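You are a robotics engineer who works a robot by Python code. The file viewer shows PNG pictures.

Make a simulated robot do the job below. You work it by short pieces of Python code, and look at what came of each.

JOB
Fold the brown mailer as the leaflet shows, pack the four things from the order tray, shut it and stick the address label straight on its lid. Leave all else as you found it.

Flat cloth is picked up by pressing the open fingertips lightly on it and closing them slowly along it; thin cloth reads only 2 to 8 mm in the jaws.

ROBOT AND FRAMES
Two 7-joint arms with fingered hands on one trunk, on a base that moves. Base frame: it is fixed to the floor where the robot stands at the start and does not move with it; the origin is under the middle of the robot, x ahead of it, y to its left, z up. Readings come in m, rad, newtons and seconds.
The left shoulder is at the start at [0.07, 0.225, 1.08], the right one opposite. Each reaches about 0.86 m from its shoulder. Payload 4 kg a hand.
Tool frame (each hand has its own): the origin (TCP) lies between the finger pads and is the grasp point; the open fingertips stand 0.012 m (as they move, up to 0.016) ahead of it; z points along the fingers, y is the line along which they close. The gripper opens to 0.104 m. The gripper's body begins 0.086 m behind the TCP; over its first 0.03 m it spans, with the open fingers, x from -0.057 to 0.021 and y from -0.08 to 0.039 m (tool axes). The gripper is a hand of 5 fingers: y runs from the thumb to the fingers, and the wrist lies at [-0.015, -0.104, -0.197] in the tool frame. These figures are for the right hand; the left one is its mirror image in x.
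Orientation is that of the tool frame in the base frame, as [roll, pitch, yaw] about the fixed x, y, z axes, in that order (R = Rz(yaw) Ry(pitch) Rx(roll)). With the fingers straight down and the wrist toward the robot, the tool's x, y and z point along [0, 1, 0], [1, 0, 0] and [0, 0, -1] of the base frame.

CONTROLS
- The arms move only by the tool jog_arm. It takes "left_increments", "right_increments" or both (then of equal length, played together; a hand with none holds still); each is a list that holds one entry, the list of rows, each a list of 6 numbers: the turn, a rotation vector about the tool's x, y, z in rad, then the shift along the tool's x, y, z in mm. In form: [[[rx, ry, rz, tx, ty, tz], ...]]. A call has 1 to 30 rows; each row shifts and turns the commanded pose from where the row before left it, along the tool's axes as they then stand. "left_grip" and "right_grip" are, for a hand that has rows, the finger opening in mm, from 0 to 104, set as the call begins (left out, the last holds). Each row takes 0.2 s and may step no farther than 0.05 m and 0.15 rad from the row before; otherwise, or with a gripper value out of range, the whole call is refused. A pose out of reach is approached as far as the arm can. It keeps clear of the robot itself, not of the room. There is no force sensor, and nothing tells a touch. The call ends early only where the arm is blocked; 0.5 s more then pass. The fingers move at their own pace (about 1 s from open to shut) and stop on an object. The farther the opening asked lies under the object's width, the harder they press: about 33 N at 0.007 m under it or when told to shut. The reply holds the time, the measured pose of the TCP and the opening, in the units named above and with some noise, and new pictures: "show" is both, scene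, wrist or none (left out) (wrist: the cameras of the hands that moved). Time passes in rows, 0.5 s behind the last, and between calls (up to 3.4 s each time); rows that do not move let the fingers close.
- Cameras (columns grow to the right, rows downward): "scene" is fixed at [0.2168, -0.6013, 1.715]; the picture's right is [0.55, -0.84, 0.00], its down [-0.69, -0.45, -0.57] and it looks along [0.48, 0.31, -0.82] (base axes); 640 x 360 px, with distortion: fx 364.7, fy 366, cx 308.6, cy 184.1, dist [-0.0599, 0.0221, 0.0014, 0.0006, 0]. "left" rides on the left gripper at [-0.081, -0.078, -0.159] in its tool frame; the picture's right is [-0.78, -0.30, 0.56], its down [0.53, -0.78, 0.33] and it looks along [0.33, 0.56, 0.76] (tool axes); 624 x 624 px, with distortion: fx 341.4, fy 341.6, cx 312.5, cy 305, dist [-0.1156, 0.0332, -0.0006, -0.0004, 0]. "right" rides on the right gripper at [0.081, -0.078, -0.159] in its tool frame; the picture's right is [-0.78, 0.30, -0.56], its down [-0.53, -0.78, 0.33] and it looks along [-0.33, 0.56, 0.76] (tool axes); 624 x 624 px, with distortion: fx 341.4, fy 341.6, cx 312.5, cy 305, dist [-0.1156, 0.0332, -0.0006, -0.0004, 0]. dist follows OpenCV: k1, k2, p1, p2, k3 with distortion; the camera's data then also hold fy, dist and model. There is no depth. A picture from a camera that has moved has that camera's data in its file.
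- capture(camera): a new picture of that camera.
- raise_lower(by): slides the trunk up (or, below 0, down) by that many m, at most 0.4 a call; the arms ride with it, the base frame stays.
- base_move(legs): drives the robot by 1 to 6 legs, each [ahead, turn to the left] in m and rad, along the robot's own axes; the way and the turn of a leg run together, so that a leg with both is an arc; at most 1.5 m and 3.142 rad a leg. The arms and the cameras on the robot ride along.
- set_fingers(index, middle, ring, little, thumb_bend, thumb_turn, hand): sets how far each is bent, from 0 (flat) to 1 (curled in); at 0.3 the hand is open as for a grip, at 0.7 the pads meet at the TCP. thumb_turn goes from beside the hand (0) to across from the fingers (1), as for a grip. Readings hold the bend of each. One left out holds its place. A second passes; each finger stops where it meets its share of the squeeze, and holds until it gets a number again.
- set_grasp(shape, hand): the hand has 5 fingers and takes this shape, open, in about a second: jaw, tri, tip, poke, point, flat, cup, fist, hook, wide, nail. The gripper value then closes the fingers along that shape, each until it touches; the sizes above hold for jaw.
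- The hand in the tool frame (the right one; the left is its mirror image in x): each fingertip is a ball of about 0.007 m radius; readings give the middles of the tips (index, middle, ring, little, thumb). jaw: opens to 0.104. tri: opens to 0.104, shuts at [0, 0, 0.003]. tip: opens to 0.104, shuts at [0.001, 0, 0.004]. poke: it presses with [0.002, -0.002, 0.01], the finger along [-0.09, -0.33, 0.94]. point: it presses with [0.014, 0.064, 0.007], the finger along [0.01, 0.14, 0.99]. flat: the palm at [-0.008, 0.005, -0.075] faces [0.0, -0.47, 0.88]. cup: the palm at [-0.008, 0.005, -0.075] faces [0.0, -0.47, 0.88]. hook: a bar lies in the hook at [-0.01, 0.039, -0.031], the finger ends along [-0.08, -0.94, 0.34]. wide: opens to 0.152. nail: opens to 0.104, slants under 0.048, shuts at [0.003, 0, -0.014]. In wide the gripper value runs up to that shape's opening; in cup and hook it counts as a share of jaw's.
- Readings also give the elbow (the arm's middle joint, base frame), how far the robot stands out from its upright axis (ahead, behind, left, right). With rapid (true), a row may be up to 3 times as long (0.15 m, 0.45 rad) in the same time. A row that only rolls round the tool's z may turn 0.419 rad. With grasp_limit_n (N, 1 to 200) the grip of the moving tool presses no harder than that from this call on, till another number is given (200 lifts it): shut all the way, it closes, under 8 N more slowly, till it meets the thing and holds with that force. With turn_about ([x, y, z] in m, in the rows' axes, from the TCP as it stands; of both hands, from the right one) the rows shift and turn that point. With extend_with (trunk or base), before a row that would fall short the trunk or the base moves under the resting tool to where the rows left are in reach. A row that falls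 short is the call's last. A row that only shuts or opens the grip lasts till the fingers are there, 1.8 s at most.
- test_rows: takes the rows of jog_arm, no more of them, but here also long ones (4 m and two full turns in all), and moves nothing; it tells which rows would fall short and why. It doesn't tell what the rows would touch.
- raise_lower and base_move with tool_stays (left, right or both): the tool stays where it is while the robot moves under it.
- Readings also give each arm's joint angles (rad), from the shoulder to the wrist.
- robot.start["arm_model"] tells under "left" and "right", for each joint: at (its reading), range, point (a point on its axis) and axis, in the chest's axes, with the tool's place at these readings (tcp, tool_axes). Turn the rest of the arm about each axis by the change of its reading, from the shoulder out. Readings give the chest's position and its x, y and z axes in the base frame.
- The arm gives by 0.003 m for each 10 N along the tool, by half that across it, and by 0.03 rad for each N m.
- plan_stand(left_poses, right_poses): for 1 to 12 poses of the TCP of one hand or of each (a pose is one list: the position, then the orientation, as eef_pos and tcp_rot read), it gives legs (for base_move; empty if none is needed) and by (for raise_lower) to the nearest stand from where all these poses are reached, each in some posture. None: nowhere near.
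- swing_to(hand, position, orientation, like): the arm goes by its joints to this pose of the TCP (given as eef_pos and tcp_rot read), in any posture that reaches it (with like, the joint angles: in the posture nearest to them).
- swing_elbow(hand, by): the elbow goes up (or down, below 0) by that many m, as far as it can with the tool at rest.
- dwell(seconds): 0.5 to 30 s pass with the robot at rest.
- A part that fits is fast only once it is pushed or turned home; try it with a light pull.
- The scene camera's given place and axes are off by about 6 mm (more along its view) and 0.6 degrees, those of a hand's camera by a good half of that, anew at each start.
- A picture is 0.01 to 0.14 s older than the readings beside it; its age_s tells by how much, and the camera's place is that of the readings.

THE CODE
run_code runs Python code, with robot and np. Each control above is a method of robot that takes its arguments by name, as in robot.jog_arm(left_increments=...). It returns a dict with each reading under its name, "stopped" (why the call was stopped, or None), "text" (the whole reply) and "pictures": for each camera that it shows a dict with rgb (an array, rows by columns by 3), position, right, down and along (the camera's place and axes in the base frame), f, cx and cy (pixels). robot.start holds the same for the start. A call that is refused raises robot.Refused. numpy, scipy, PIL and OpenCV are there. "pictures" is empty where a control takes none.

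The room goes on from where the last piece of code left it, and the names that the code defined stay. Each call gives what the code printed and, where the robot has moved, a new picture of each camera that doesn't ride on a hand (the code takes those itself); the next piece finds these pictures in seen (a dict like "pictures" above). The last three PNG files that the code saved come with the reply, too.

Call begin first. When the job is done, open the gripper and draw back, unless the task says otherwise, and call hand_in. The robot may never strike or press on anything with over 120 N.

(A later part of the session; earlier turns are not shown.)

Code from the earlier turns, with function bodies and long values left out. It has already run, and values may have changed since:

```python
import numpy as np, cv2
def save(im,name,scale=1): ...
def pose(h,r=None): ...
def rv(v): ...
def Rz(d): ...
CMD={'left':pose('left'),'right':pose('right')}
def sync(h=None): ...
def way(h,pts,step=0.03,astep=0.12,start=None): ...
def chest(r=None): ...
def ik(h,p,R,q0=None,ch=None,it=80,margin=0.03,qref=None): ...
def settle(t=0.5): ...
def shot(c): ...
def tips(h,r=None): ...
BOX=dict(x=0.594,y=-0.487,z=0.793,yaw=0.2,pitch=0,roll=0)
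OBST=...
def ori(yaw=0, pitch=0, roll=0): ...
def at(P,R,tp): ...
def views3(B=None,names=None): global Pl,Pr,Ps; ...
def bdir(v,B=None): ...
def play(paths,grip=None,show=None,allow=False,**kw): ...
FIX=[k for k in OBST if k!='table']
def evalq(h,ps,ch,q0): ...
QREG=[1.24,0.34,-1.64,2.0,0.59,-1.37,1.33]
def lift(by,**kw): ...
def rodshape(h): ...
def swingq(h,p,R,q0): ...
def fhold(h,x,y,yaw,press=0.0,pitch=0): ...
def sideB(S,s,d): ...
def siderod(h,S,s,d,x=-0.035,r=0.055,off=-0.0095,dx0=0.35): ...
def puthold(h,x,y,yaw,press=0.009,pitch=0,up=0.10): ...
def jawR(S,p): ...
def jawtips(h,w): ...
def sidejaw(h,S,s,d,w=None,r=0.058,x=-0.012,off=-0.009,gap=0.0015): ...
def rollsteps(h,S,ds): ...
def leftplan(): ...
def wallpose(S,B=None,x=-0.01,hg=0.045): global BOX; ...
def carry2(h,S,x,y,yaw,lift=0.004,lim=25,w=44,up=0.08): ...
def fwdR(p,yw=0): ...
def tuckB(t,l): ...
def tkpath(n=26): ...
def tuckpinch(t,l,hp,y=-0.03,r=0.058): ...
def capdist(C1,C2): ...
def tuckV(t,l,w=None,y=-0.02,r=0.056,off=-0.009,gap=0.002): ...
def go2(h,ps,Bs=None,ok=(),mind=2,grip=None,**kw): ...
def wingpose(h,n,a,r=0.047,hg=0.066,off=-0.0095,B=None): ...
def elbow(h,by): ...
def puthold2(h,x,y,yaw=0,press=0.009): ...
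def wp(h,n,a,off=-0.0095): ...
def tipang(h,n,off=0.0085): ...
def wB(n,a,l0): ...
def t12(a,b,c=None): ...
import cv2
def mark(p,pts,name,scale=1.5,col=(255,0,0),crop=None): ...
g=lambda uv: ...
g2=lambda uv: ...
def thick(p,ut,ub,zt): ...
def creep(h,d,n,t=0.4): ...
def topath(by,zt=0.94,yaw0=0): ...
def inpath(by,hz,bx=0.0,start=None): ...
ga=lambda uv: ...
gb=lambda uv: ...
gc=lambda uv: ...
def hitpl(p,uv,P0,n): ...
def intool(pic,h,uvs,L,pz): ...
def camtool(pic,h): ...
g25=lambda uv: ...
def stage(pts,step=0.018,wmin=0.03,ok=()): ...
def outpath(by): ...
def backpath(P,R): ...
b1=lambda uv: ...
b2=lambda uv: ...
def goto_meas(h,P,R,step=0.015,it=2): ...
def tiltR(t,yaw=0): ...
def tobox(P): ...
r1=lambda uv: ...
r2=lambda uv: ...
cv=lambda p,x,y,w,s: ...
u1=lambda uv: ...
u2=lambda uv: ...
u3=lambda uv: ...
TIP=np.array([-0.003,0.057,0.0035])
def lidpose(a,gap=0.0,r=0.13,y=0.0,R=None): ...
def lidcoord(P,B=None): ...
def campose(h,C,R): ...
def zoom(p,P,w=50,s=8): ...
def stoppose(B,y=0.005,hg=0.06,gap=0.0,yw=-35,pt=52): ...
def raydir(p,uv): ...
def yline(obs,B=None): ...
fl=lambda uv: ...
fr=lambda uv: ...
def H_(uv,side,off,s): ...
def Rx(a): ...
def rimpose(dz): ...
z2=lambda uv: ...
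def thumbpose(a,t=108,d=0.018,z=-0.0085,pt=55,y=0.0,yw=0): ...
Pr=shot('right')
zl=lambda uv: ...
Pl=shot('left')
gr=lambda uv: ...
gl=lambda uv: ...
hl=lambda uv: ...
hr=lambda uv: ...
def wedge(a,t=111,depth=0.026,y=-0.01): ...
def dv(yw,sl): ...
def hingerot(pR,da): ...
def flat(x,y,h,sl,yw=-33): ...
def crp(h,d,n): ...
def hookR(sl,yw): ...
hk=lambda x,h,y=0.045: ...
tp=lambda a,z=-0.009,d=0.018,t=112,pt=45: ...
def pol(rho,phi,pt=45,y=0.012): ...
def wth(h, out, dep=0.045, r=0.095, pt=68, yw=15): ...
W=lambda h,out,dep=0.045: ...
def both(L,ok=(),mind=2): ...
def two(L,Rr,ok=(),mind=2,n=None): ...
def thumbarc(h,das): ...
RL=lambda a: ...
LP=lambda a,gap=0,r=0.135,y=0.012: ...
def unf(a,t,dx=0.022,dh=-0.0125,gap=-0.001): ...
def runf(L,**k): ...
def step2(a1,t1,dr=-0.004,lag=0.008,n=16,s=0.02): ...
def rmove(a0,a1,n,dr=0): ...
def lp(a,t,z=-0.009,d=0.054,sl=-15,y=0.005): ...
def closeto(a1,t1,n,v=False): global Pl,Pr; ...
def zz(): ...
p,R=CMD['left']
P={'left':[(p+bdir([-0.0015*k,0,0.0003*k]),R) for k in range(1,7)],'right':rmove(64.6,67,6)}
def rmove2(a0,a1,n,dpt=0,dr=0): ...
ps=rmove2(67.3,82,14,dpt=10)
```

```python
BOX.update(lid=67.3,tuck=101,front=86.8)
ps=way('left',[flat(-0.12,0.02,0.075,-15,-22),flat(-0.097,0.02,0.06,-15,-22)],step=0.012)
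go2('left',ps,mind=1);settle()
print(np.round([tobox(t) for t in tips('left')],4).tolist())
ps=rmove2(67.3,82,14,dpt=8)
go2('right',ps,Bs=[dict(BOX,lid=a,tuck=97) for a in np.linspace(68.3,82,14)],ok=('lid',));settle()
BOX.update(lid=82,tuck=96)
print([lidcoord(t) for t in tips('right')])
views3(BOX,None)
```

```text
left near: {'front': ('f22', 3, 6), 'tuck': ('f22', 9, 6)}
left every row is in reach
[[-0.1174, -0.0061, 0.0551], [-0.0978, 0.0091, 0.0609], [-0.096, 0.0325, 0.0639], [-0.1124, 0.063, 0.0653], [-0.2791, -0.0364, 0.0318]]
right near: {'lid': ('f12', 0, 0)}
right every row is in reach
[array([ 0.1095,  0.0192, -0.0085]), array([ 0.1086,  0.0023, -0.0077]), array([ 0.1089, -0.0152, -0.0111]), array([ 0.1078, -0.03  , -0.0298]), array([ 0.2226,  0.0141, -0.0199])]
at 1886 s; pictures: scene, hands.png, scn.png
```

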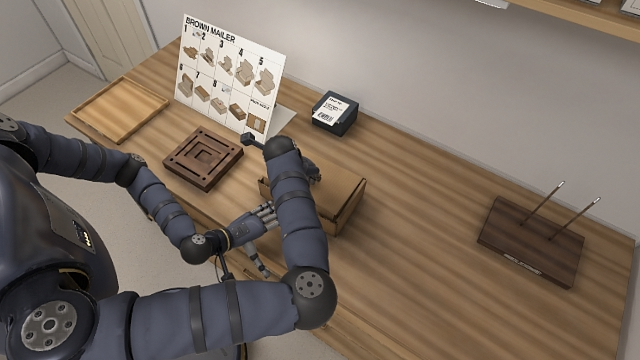

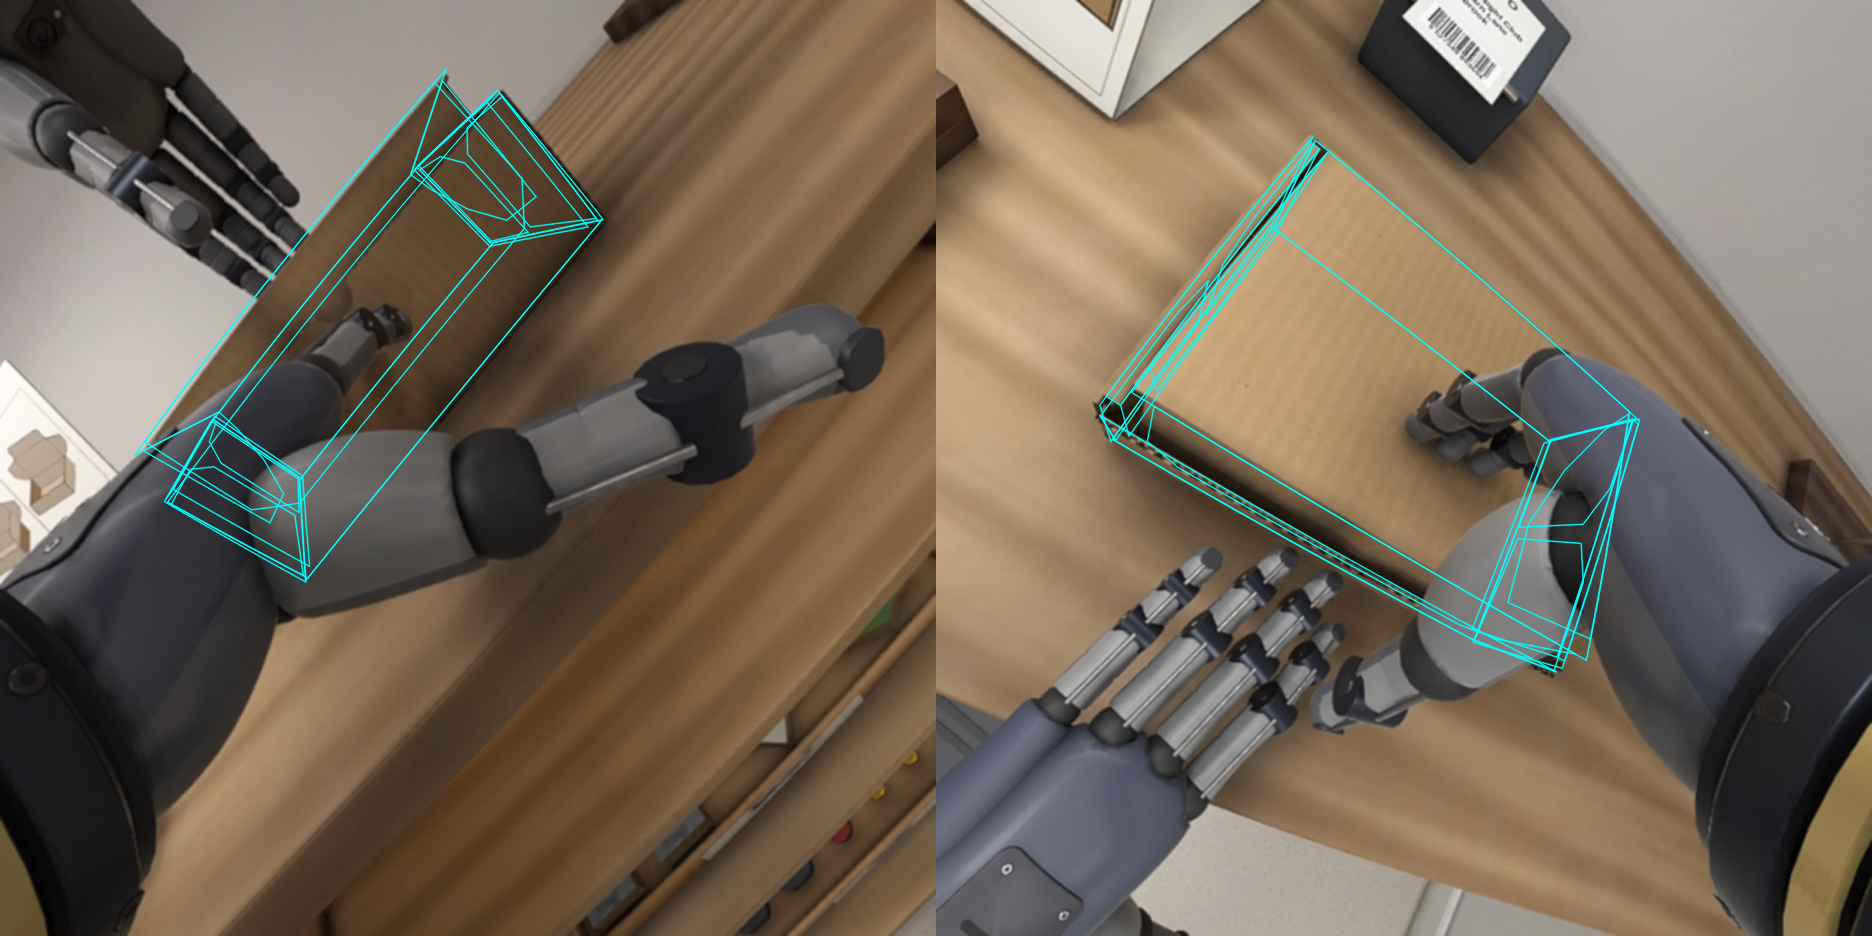

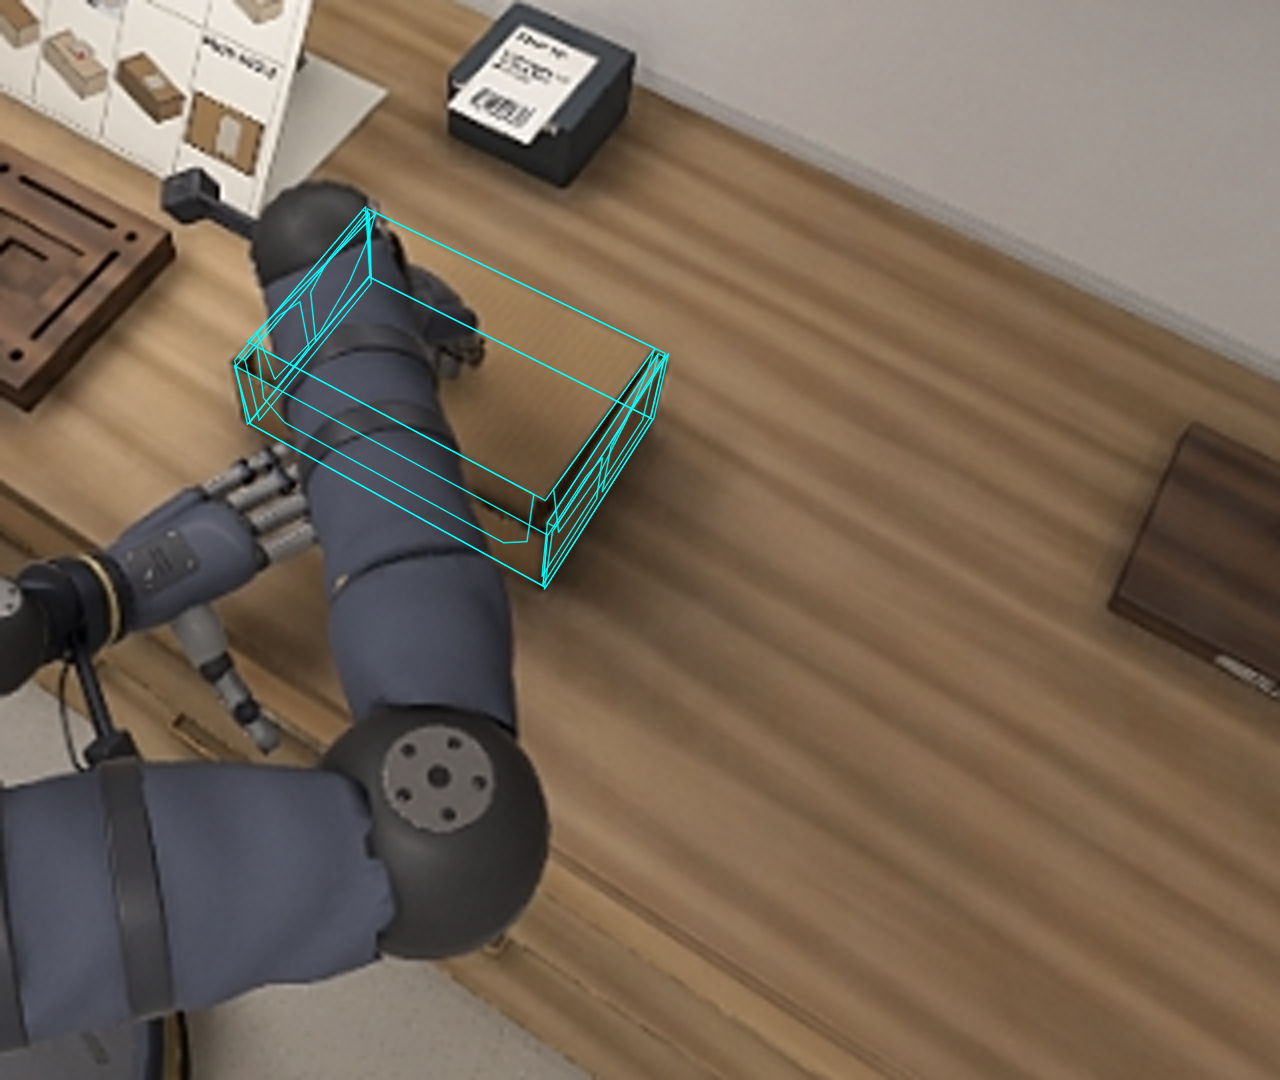

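```python
play({'right':rmove(82,89,8)});settle()
for a in (89,90.2,91.4):
    play({'right':rmove(a,a+1.2,2)});settle(0.6)
    print(a+1.2,np.round((pose('right')[0]-CMD['right'][0])*1000,1),np.round([tobox(t)[2] for t in tips('right')[:3]],4))
BOX.update(lid=92,tuck=91)
views3(BOX,None)
```

```text
90.2 [ 0.2 -0.2  0. ] [0.0921 0.0907 0.0946]
91.4 [ 0.6  0.4 -0.1] [0.0897 0.0891 0.0922]
92.60000000000001 [ 1.8 -0.1  1.2] [0.0889 0.0874 0.0915]
at 1893 s; pictures: scene, hands.png, scn.png
```

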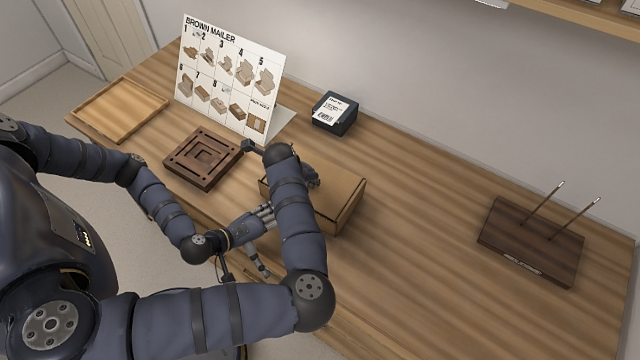

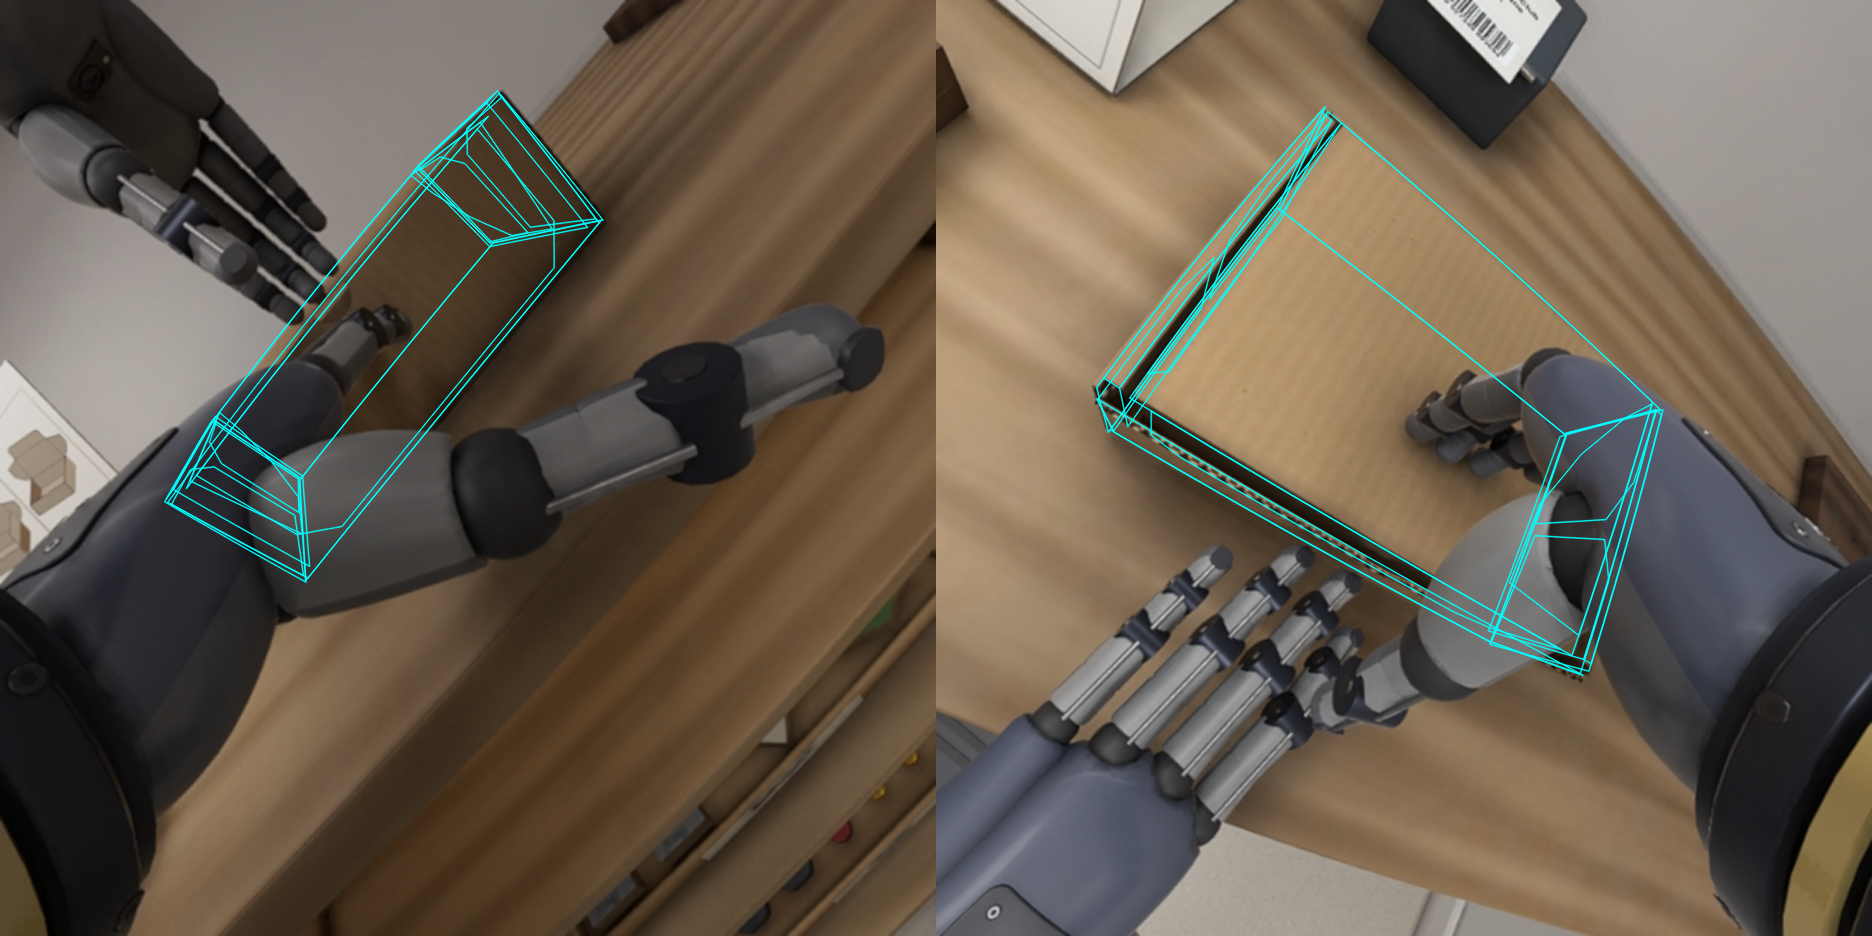

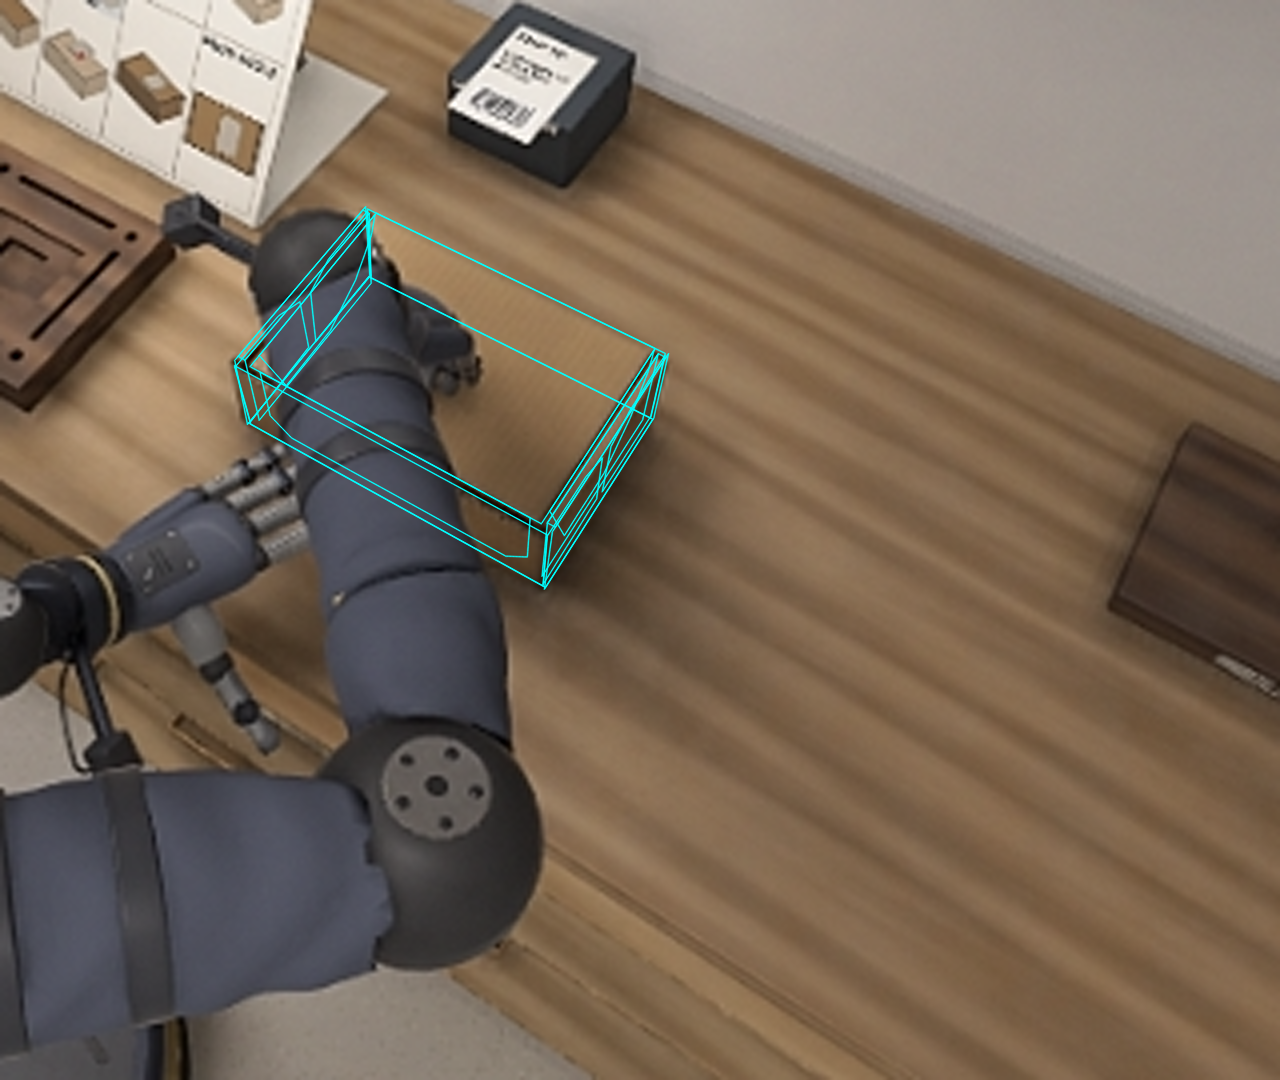

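```python
for k in range(3):
    play({'left':[(CMD['left'][0]+bdir([0.0024,0,0]),CMD['left'][1])]});settle(0.5)
    print(np.round((pose('left')[0]-CMD['left'][0])*1000,1),np.round([tobox(t) for t in tips('left')[1:3]],4).tolist())
Pr1=shot('right')
play({'left':way('left',[(CMD['left'][0]+bdir([-0.02,0,0.0]),CMD['left'][1])],step=0.005)});settle()
p,R=CMD['right']
play({'right':[(p+[0,0,0.0015*k],R) for k in range(1,9)]+[(p+[0,0,0.012+0.005*k],R) for k in range(1,9)]});settle(2.0)
BOX.update(lid=90.5,front=89)
views3(BOX,None)
save(np.hstack([cv2.resize(x['rgb'][40:480,60:500],None,fx=2,fy=2,interpolation=cv2.INTER_CUBIC) for x in (Pr1,Pr)]),'zz.png')
```

```text
[-1.9  2.  -0.5] [[-0.0967, 0.0097, 0.0605], [-0.0949, 0.0331, 0.0635]]
[-2.   1.2 -0.4] [[-0.0936, 0.0087, 0.063], [-0.093, 0.032, 0.064]]
left at [ 0.5326 -0.2537  0.7885] err mm [-3.8  1.7  0.3] deg [-0.3 -0.4  0.3] w 0.1511
[-3.4  1.6  0.6] [[-0.0949, 0.0091, 0.0574], [-0.0941, 0.0371, 0.0602]]
at 1904 s; pictures: scene, hands.png, scn.png, zz.png
```

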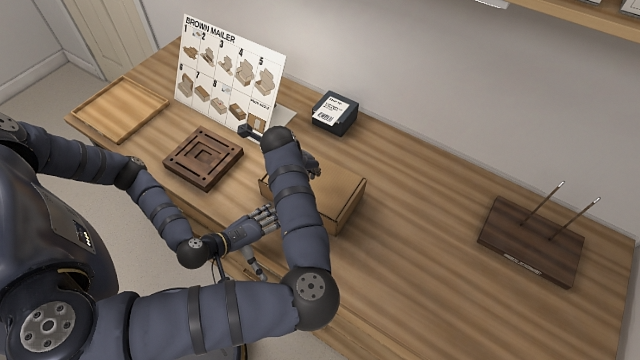

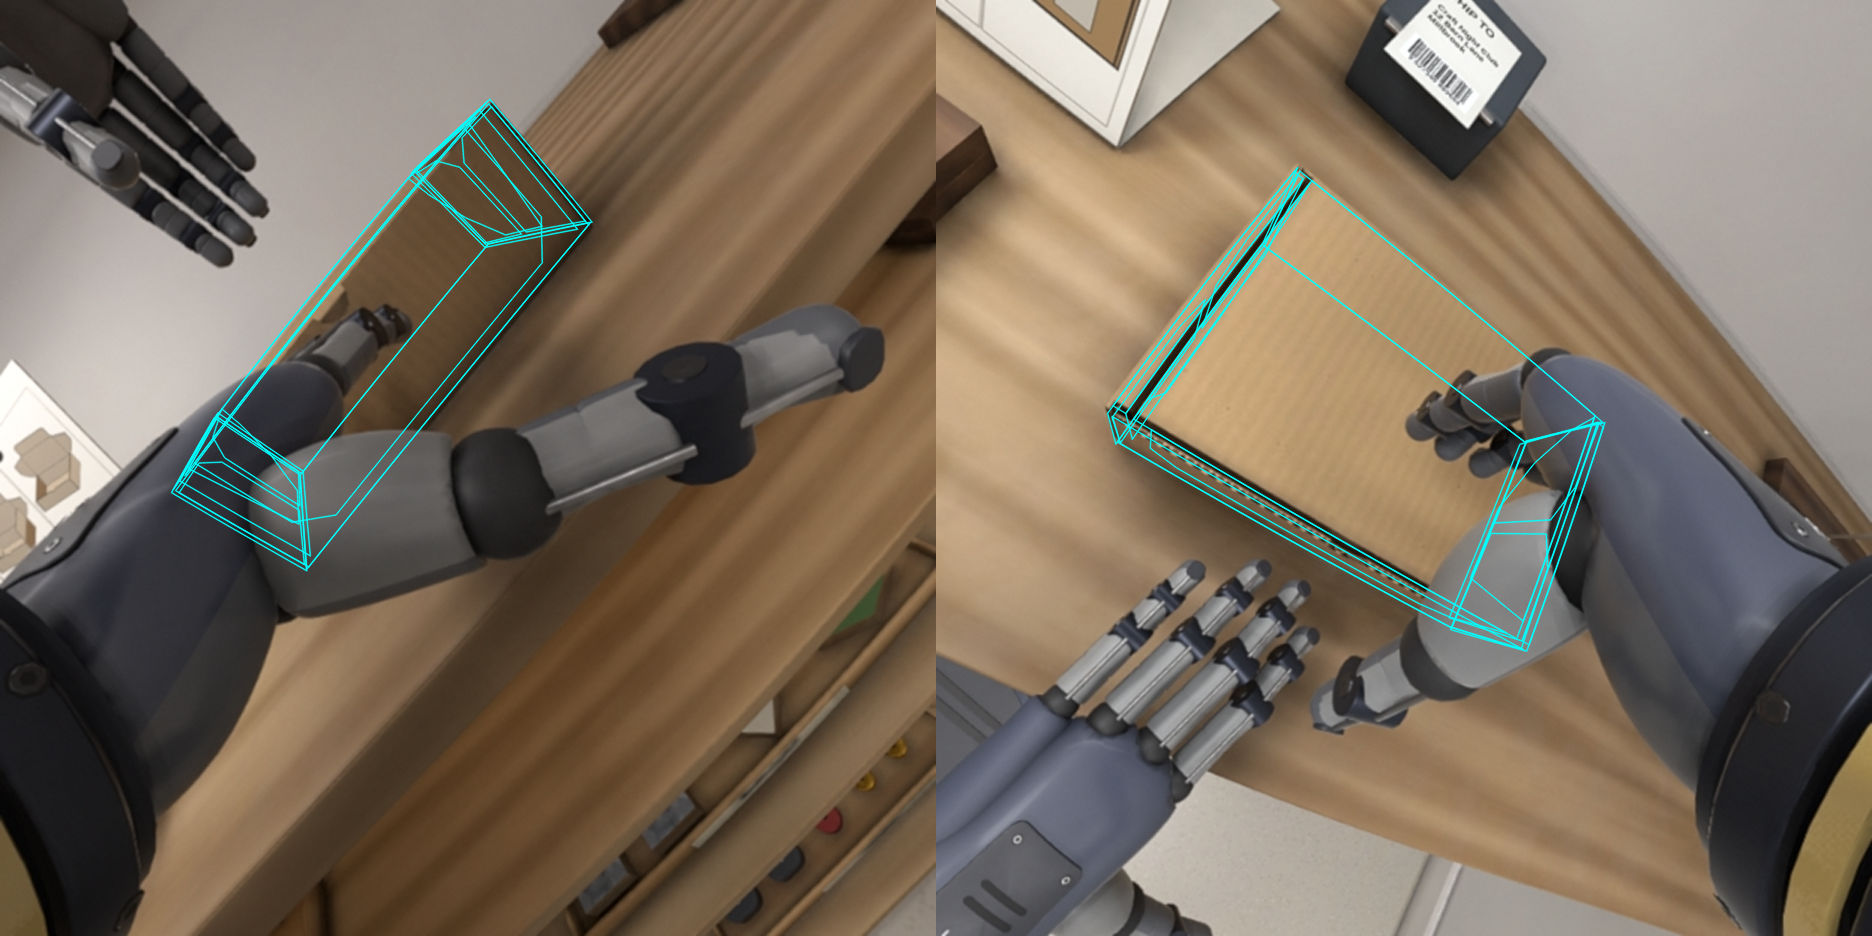

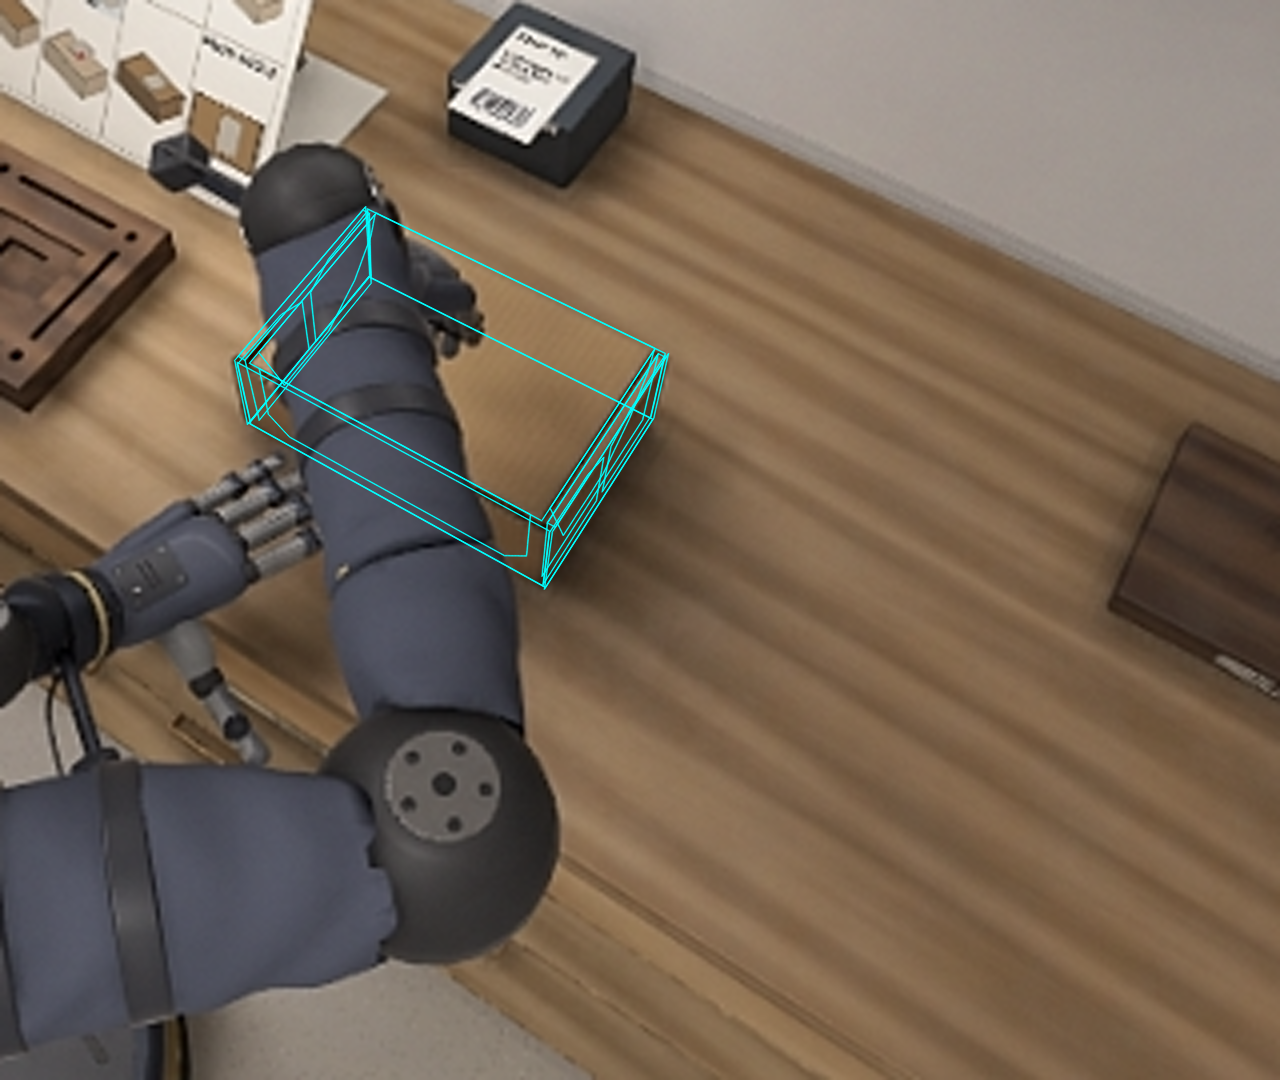

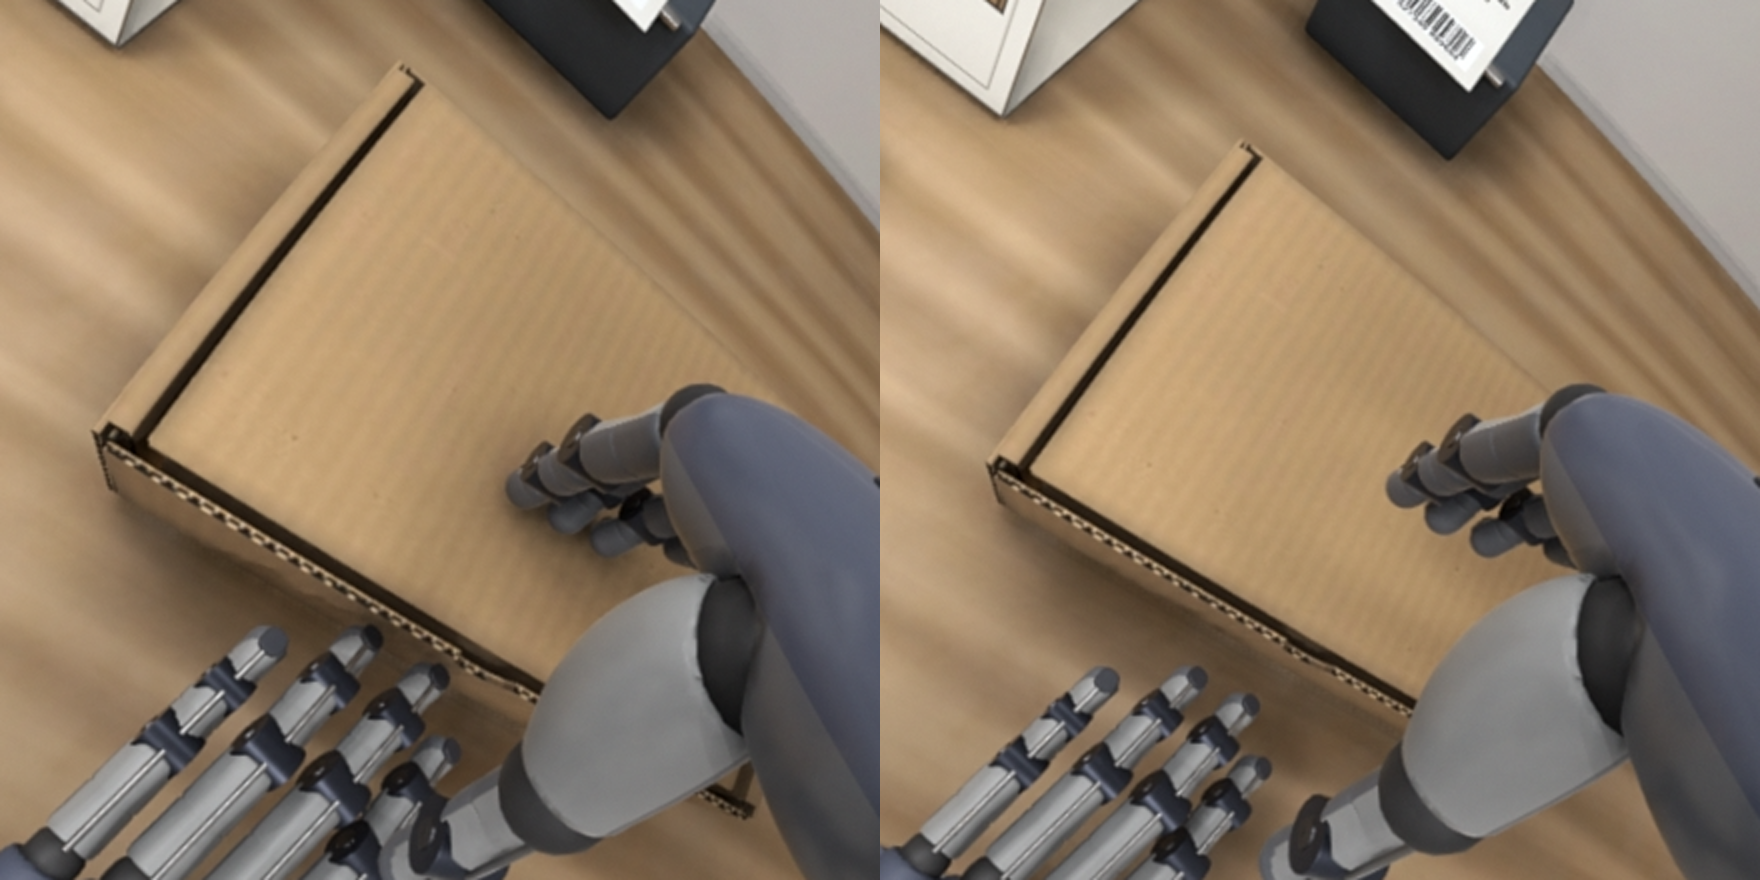

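```python
p0=shot('left')
sync()
ps=way('right',[(np.array([0.68,-0.42,1.02]),ori(0,5))],step=0.025);go2('right',ps);settle()
settle(20.0)
views3(BOX,None)
g=lambda x:np.clip(255*(cv2.resize(x['rgb'][50:330,130:410],None,fx=3.3,fy=3.3,interpolation=cv2.INTER_CUBIC)/255.)**0.65,0,255).astype(np.uint8)
save(np.hstack([g(p0),g(Pl)]),'zz.png')
```

```text
right near: {}
right every row is in reach
at 1927 s; pictures: scene, hands.png, scn.png, zz.png
```

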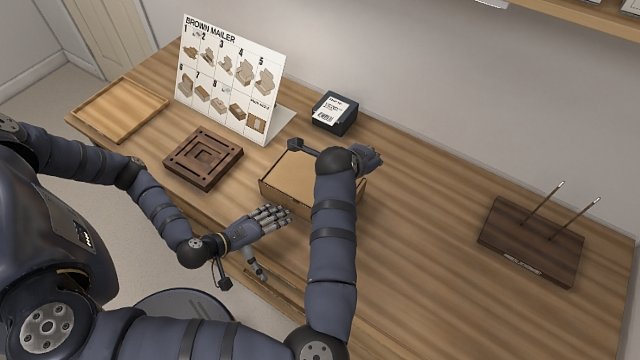

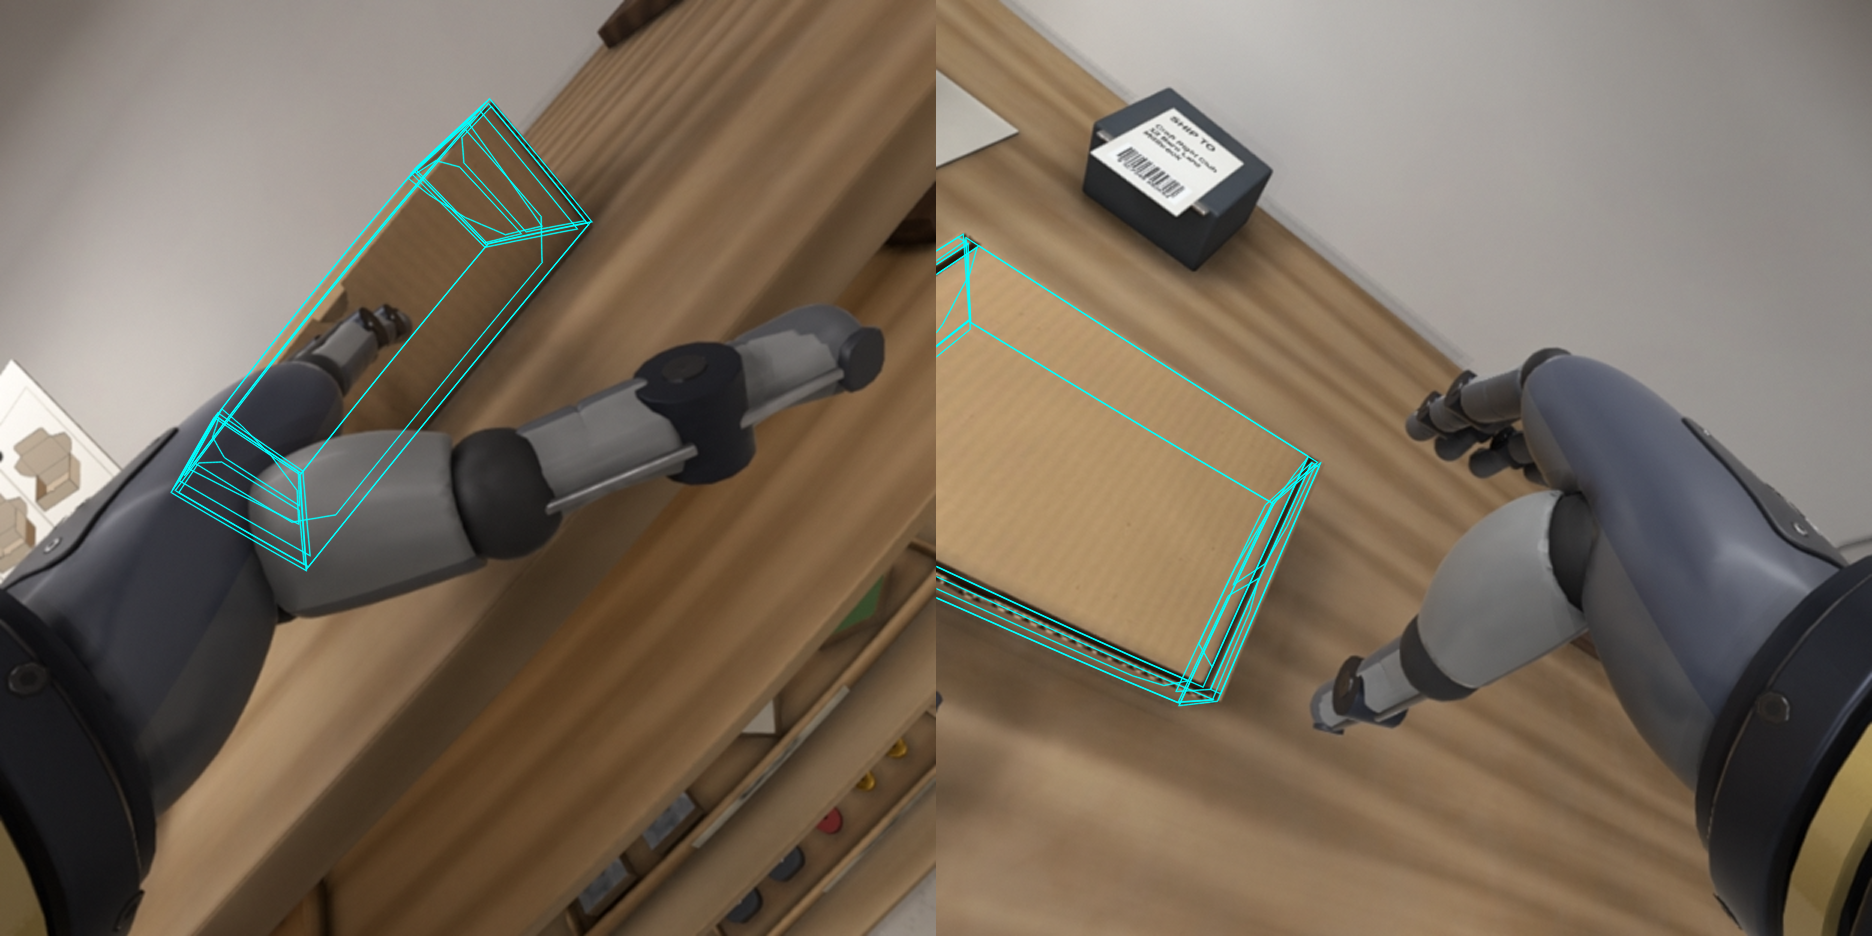

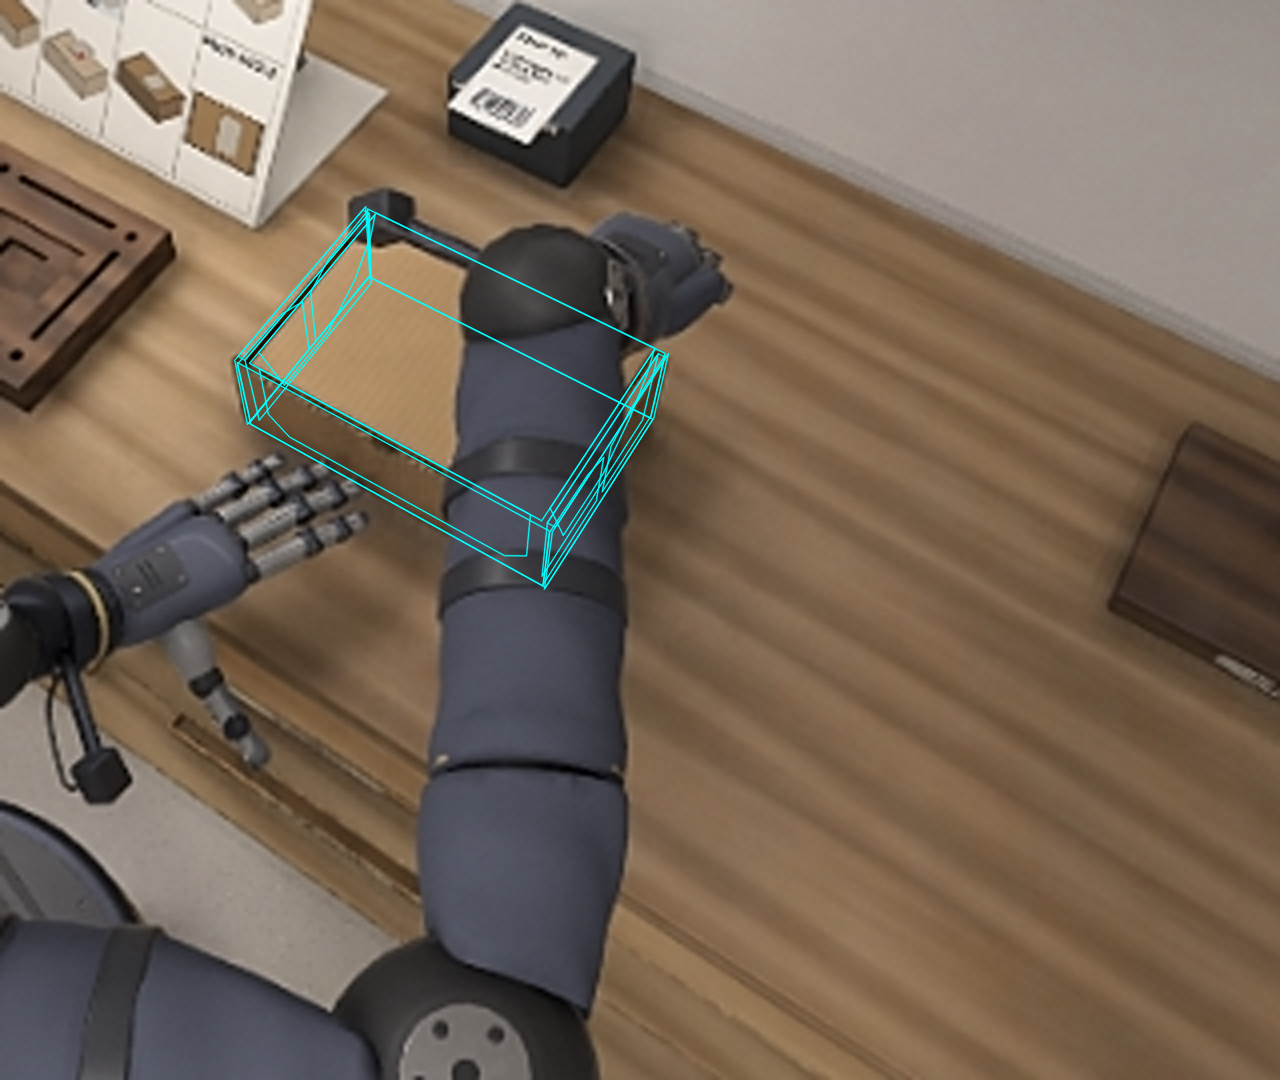

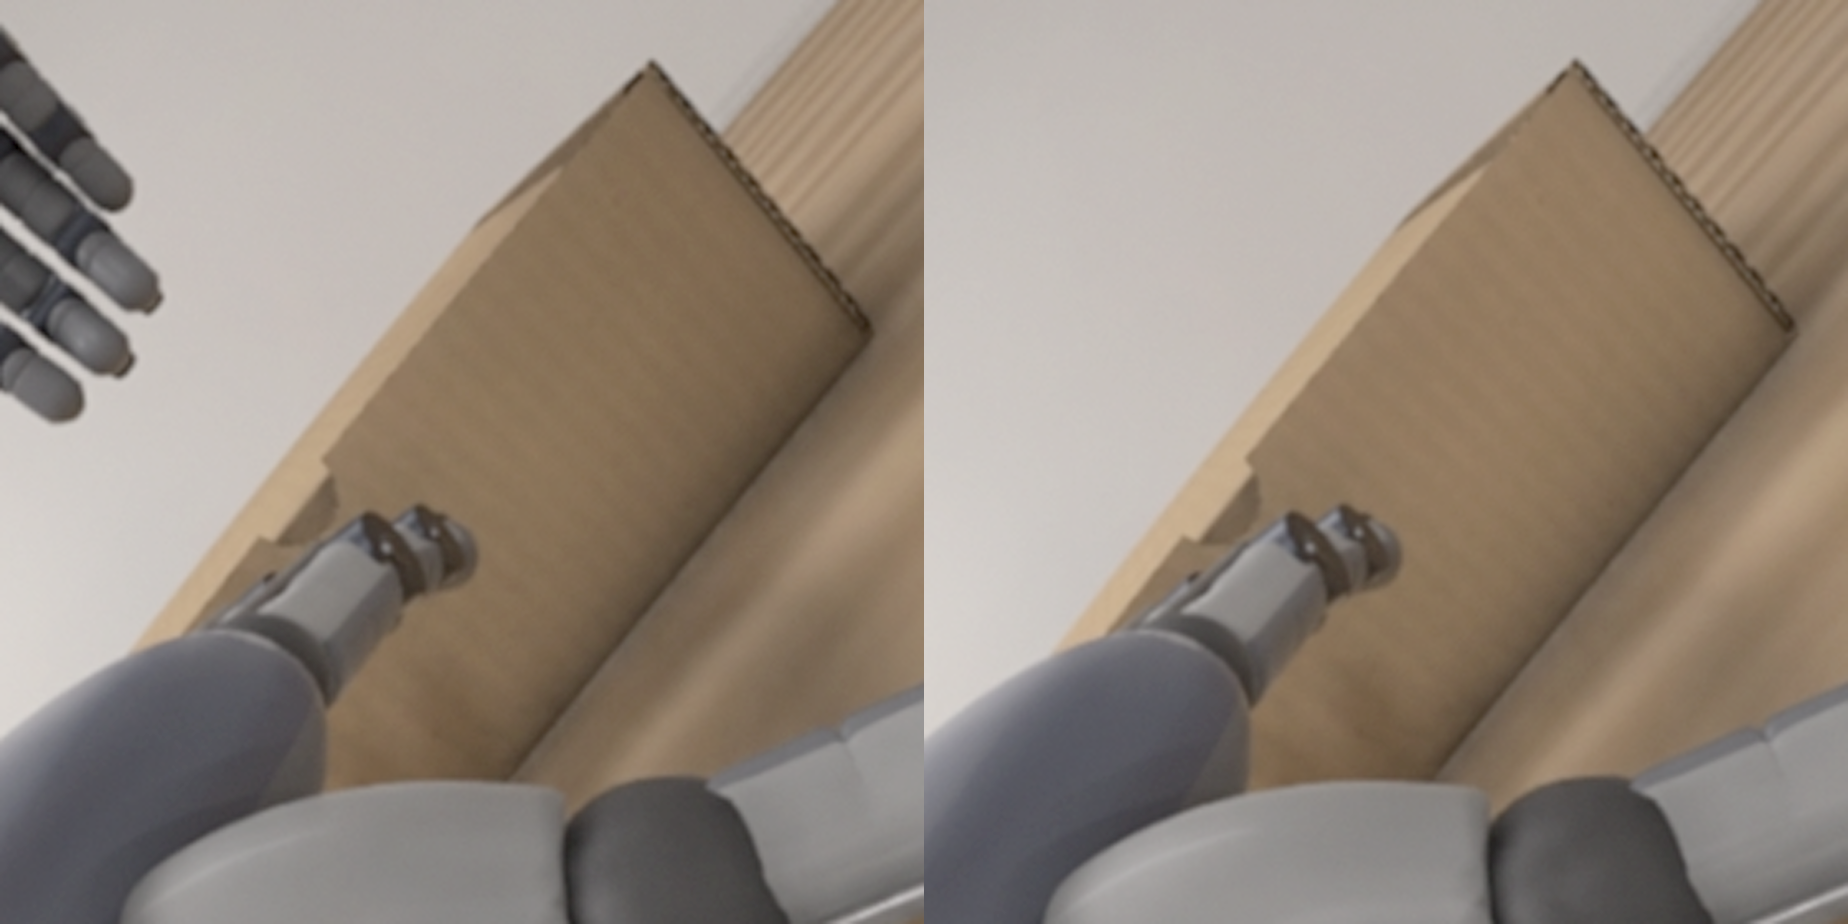

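```python
BOX.update(lid=91.3,front=88.5,tuck=90,wL=90,wR=90)
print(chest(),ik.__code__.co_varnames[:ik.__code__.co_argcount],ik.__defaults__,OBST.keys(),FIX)
def Rup(tilt,yaw=0): return Rz(yaw)@rv(np.array([0,1.,0])*np.radians(tilt))@np.array([[0,-1,0],[0,0,-1],[1,0,0.]]).T
def chs(x,y,hd,z): return (np.array([x,y,z]),Rz(hd))
pick=[(np.array([0.86,-0.185,0.93]),Rup(12)),(np.array([0.90,-0.185,0.872]),Rup(12)),(np.array([0.929,-0.185,0.867]),Rup(12)),(np.array([0.90,-0.185,0.93]),Rup(12)),(np.array([0.78,-0.25,0.97]),Rup(15)),(np.array([0.665,-0.305,0.95]),Rup(22)),(np.array([0.665,-0.305,0.915]),Rup(22)),(np.array([0.61,-0.305,0.92]),Rup(22))]
pk=[]
for (a,Ra),(b,Rb) in zip(pick[:-1],pick[1:]): pk+=[(a+(b-a)*f,Ra if f<.5 else Rb) for f in (0,0.33,0.66)]
pk.append(pick[-1])
rng=np.array(robot.start['arm_model']['left']['range']);rs=np.random.default_rng(0)
for (x,y,hd,z) in ((0.116,-0.043,-17,1.15),(0.16,-0.28,0,1.15),(0.16,-0.28,0,1.25),(0.16,-0.36,0,1.2),(0.16,-0.2,-10,1.2),(0.18,-0.42,0,1.2)):
    best=[]
    for k in range(14):
        q0=rs.uniform(rng[:,0],rng[:,1]) if k else QREG
        r=evalq('left',pk,chs(x,y,hd,z),q0)
        if r is not None: best.append(r)
    best.sort(key=lambda r:-min(r[0],0.4)-2*min(r[3],0.08))
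    print((x,y,hd,z),len(best),[(np.round(r[:4],3).tolist(),np.round(r[4][0],2).tolist()) for r in best[:2]])
```

```text
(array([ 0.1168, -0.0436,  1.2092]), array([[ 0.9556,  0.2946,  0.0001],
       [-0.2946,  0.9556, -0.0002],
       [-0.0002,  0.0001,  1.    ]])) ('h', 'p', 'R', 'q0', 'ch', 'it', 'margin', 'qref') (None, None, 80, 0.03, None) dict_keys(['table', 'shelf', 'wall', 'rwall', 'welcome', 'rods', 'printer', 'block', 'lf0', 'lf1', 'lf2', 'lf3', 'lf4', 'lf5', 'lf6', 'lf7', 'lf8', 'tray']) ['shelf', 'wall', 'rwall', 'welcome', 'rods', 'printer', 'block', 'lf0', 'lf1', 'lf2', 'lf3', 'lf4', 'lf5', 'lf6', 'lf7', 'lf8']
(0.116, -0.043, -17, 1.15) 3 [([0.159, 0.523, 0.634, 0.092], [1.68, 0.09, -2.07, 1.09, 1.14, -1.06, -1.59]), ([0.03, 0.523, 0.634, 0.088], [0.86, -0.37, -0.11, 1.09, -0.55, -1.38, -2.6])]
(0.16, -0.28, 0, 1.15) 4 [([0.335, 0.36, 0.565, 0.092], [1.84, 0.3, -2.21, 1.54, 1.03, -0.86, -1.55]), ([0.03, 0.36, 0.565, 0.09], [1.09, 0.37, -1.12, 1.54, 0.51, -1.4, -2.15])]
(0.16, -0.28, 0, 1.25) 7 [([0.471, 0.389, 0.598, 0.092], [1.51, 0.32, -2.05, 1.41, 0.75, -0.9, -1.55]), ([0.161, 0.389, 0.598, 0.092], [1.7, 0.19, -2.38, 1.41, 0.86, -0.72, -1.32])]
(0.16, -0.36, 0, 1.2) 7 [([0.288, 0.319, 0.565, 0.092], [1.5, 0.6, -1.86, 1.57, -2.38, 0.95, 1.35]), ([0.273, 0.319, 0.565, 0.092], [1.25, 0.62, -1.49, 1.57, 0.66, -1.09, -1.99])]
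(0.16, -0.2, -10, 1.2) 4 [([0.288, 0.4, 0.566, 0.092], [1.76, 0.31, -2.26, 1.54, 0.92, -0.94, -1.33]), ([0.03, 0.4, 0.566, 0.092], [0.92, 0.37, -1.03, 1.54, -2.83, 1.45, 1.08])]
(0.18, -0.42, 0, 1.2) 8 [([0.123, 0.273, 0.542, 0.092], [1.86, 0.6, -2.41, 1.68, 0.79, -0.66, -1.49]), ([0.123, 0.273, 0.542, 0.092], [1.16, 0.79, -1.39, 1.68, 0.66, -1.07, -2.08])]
at 1927 s; pictures: none, as the robot has not moved
```

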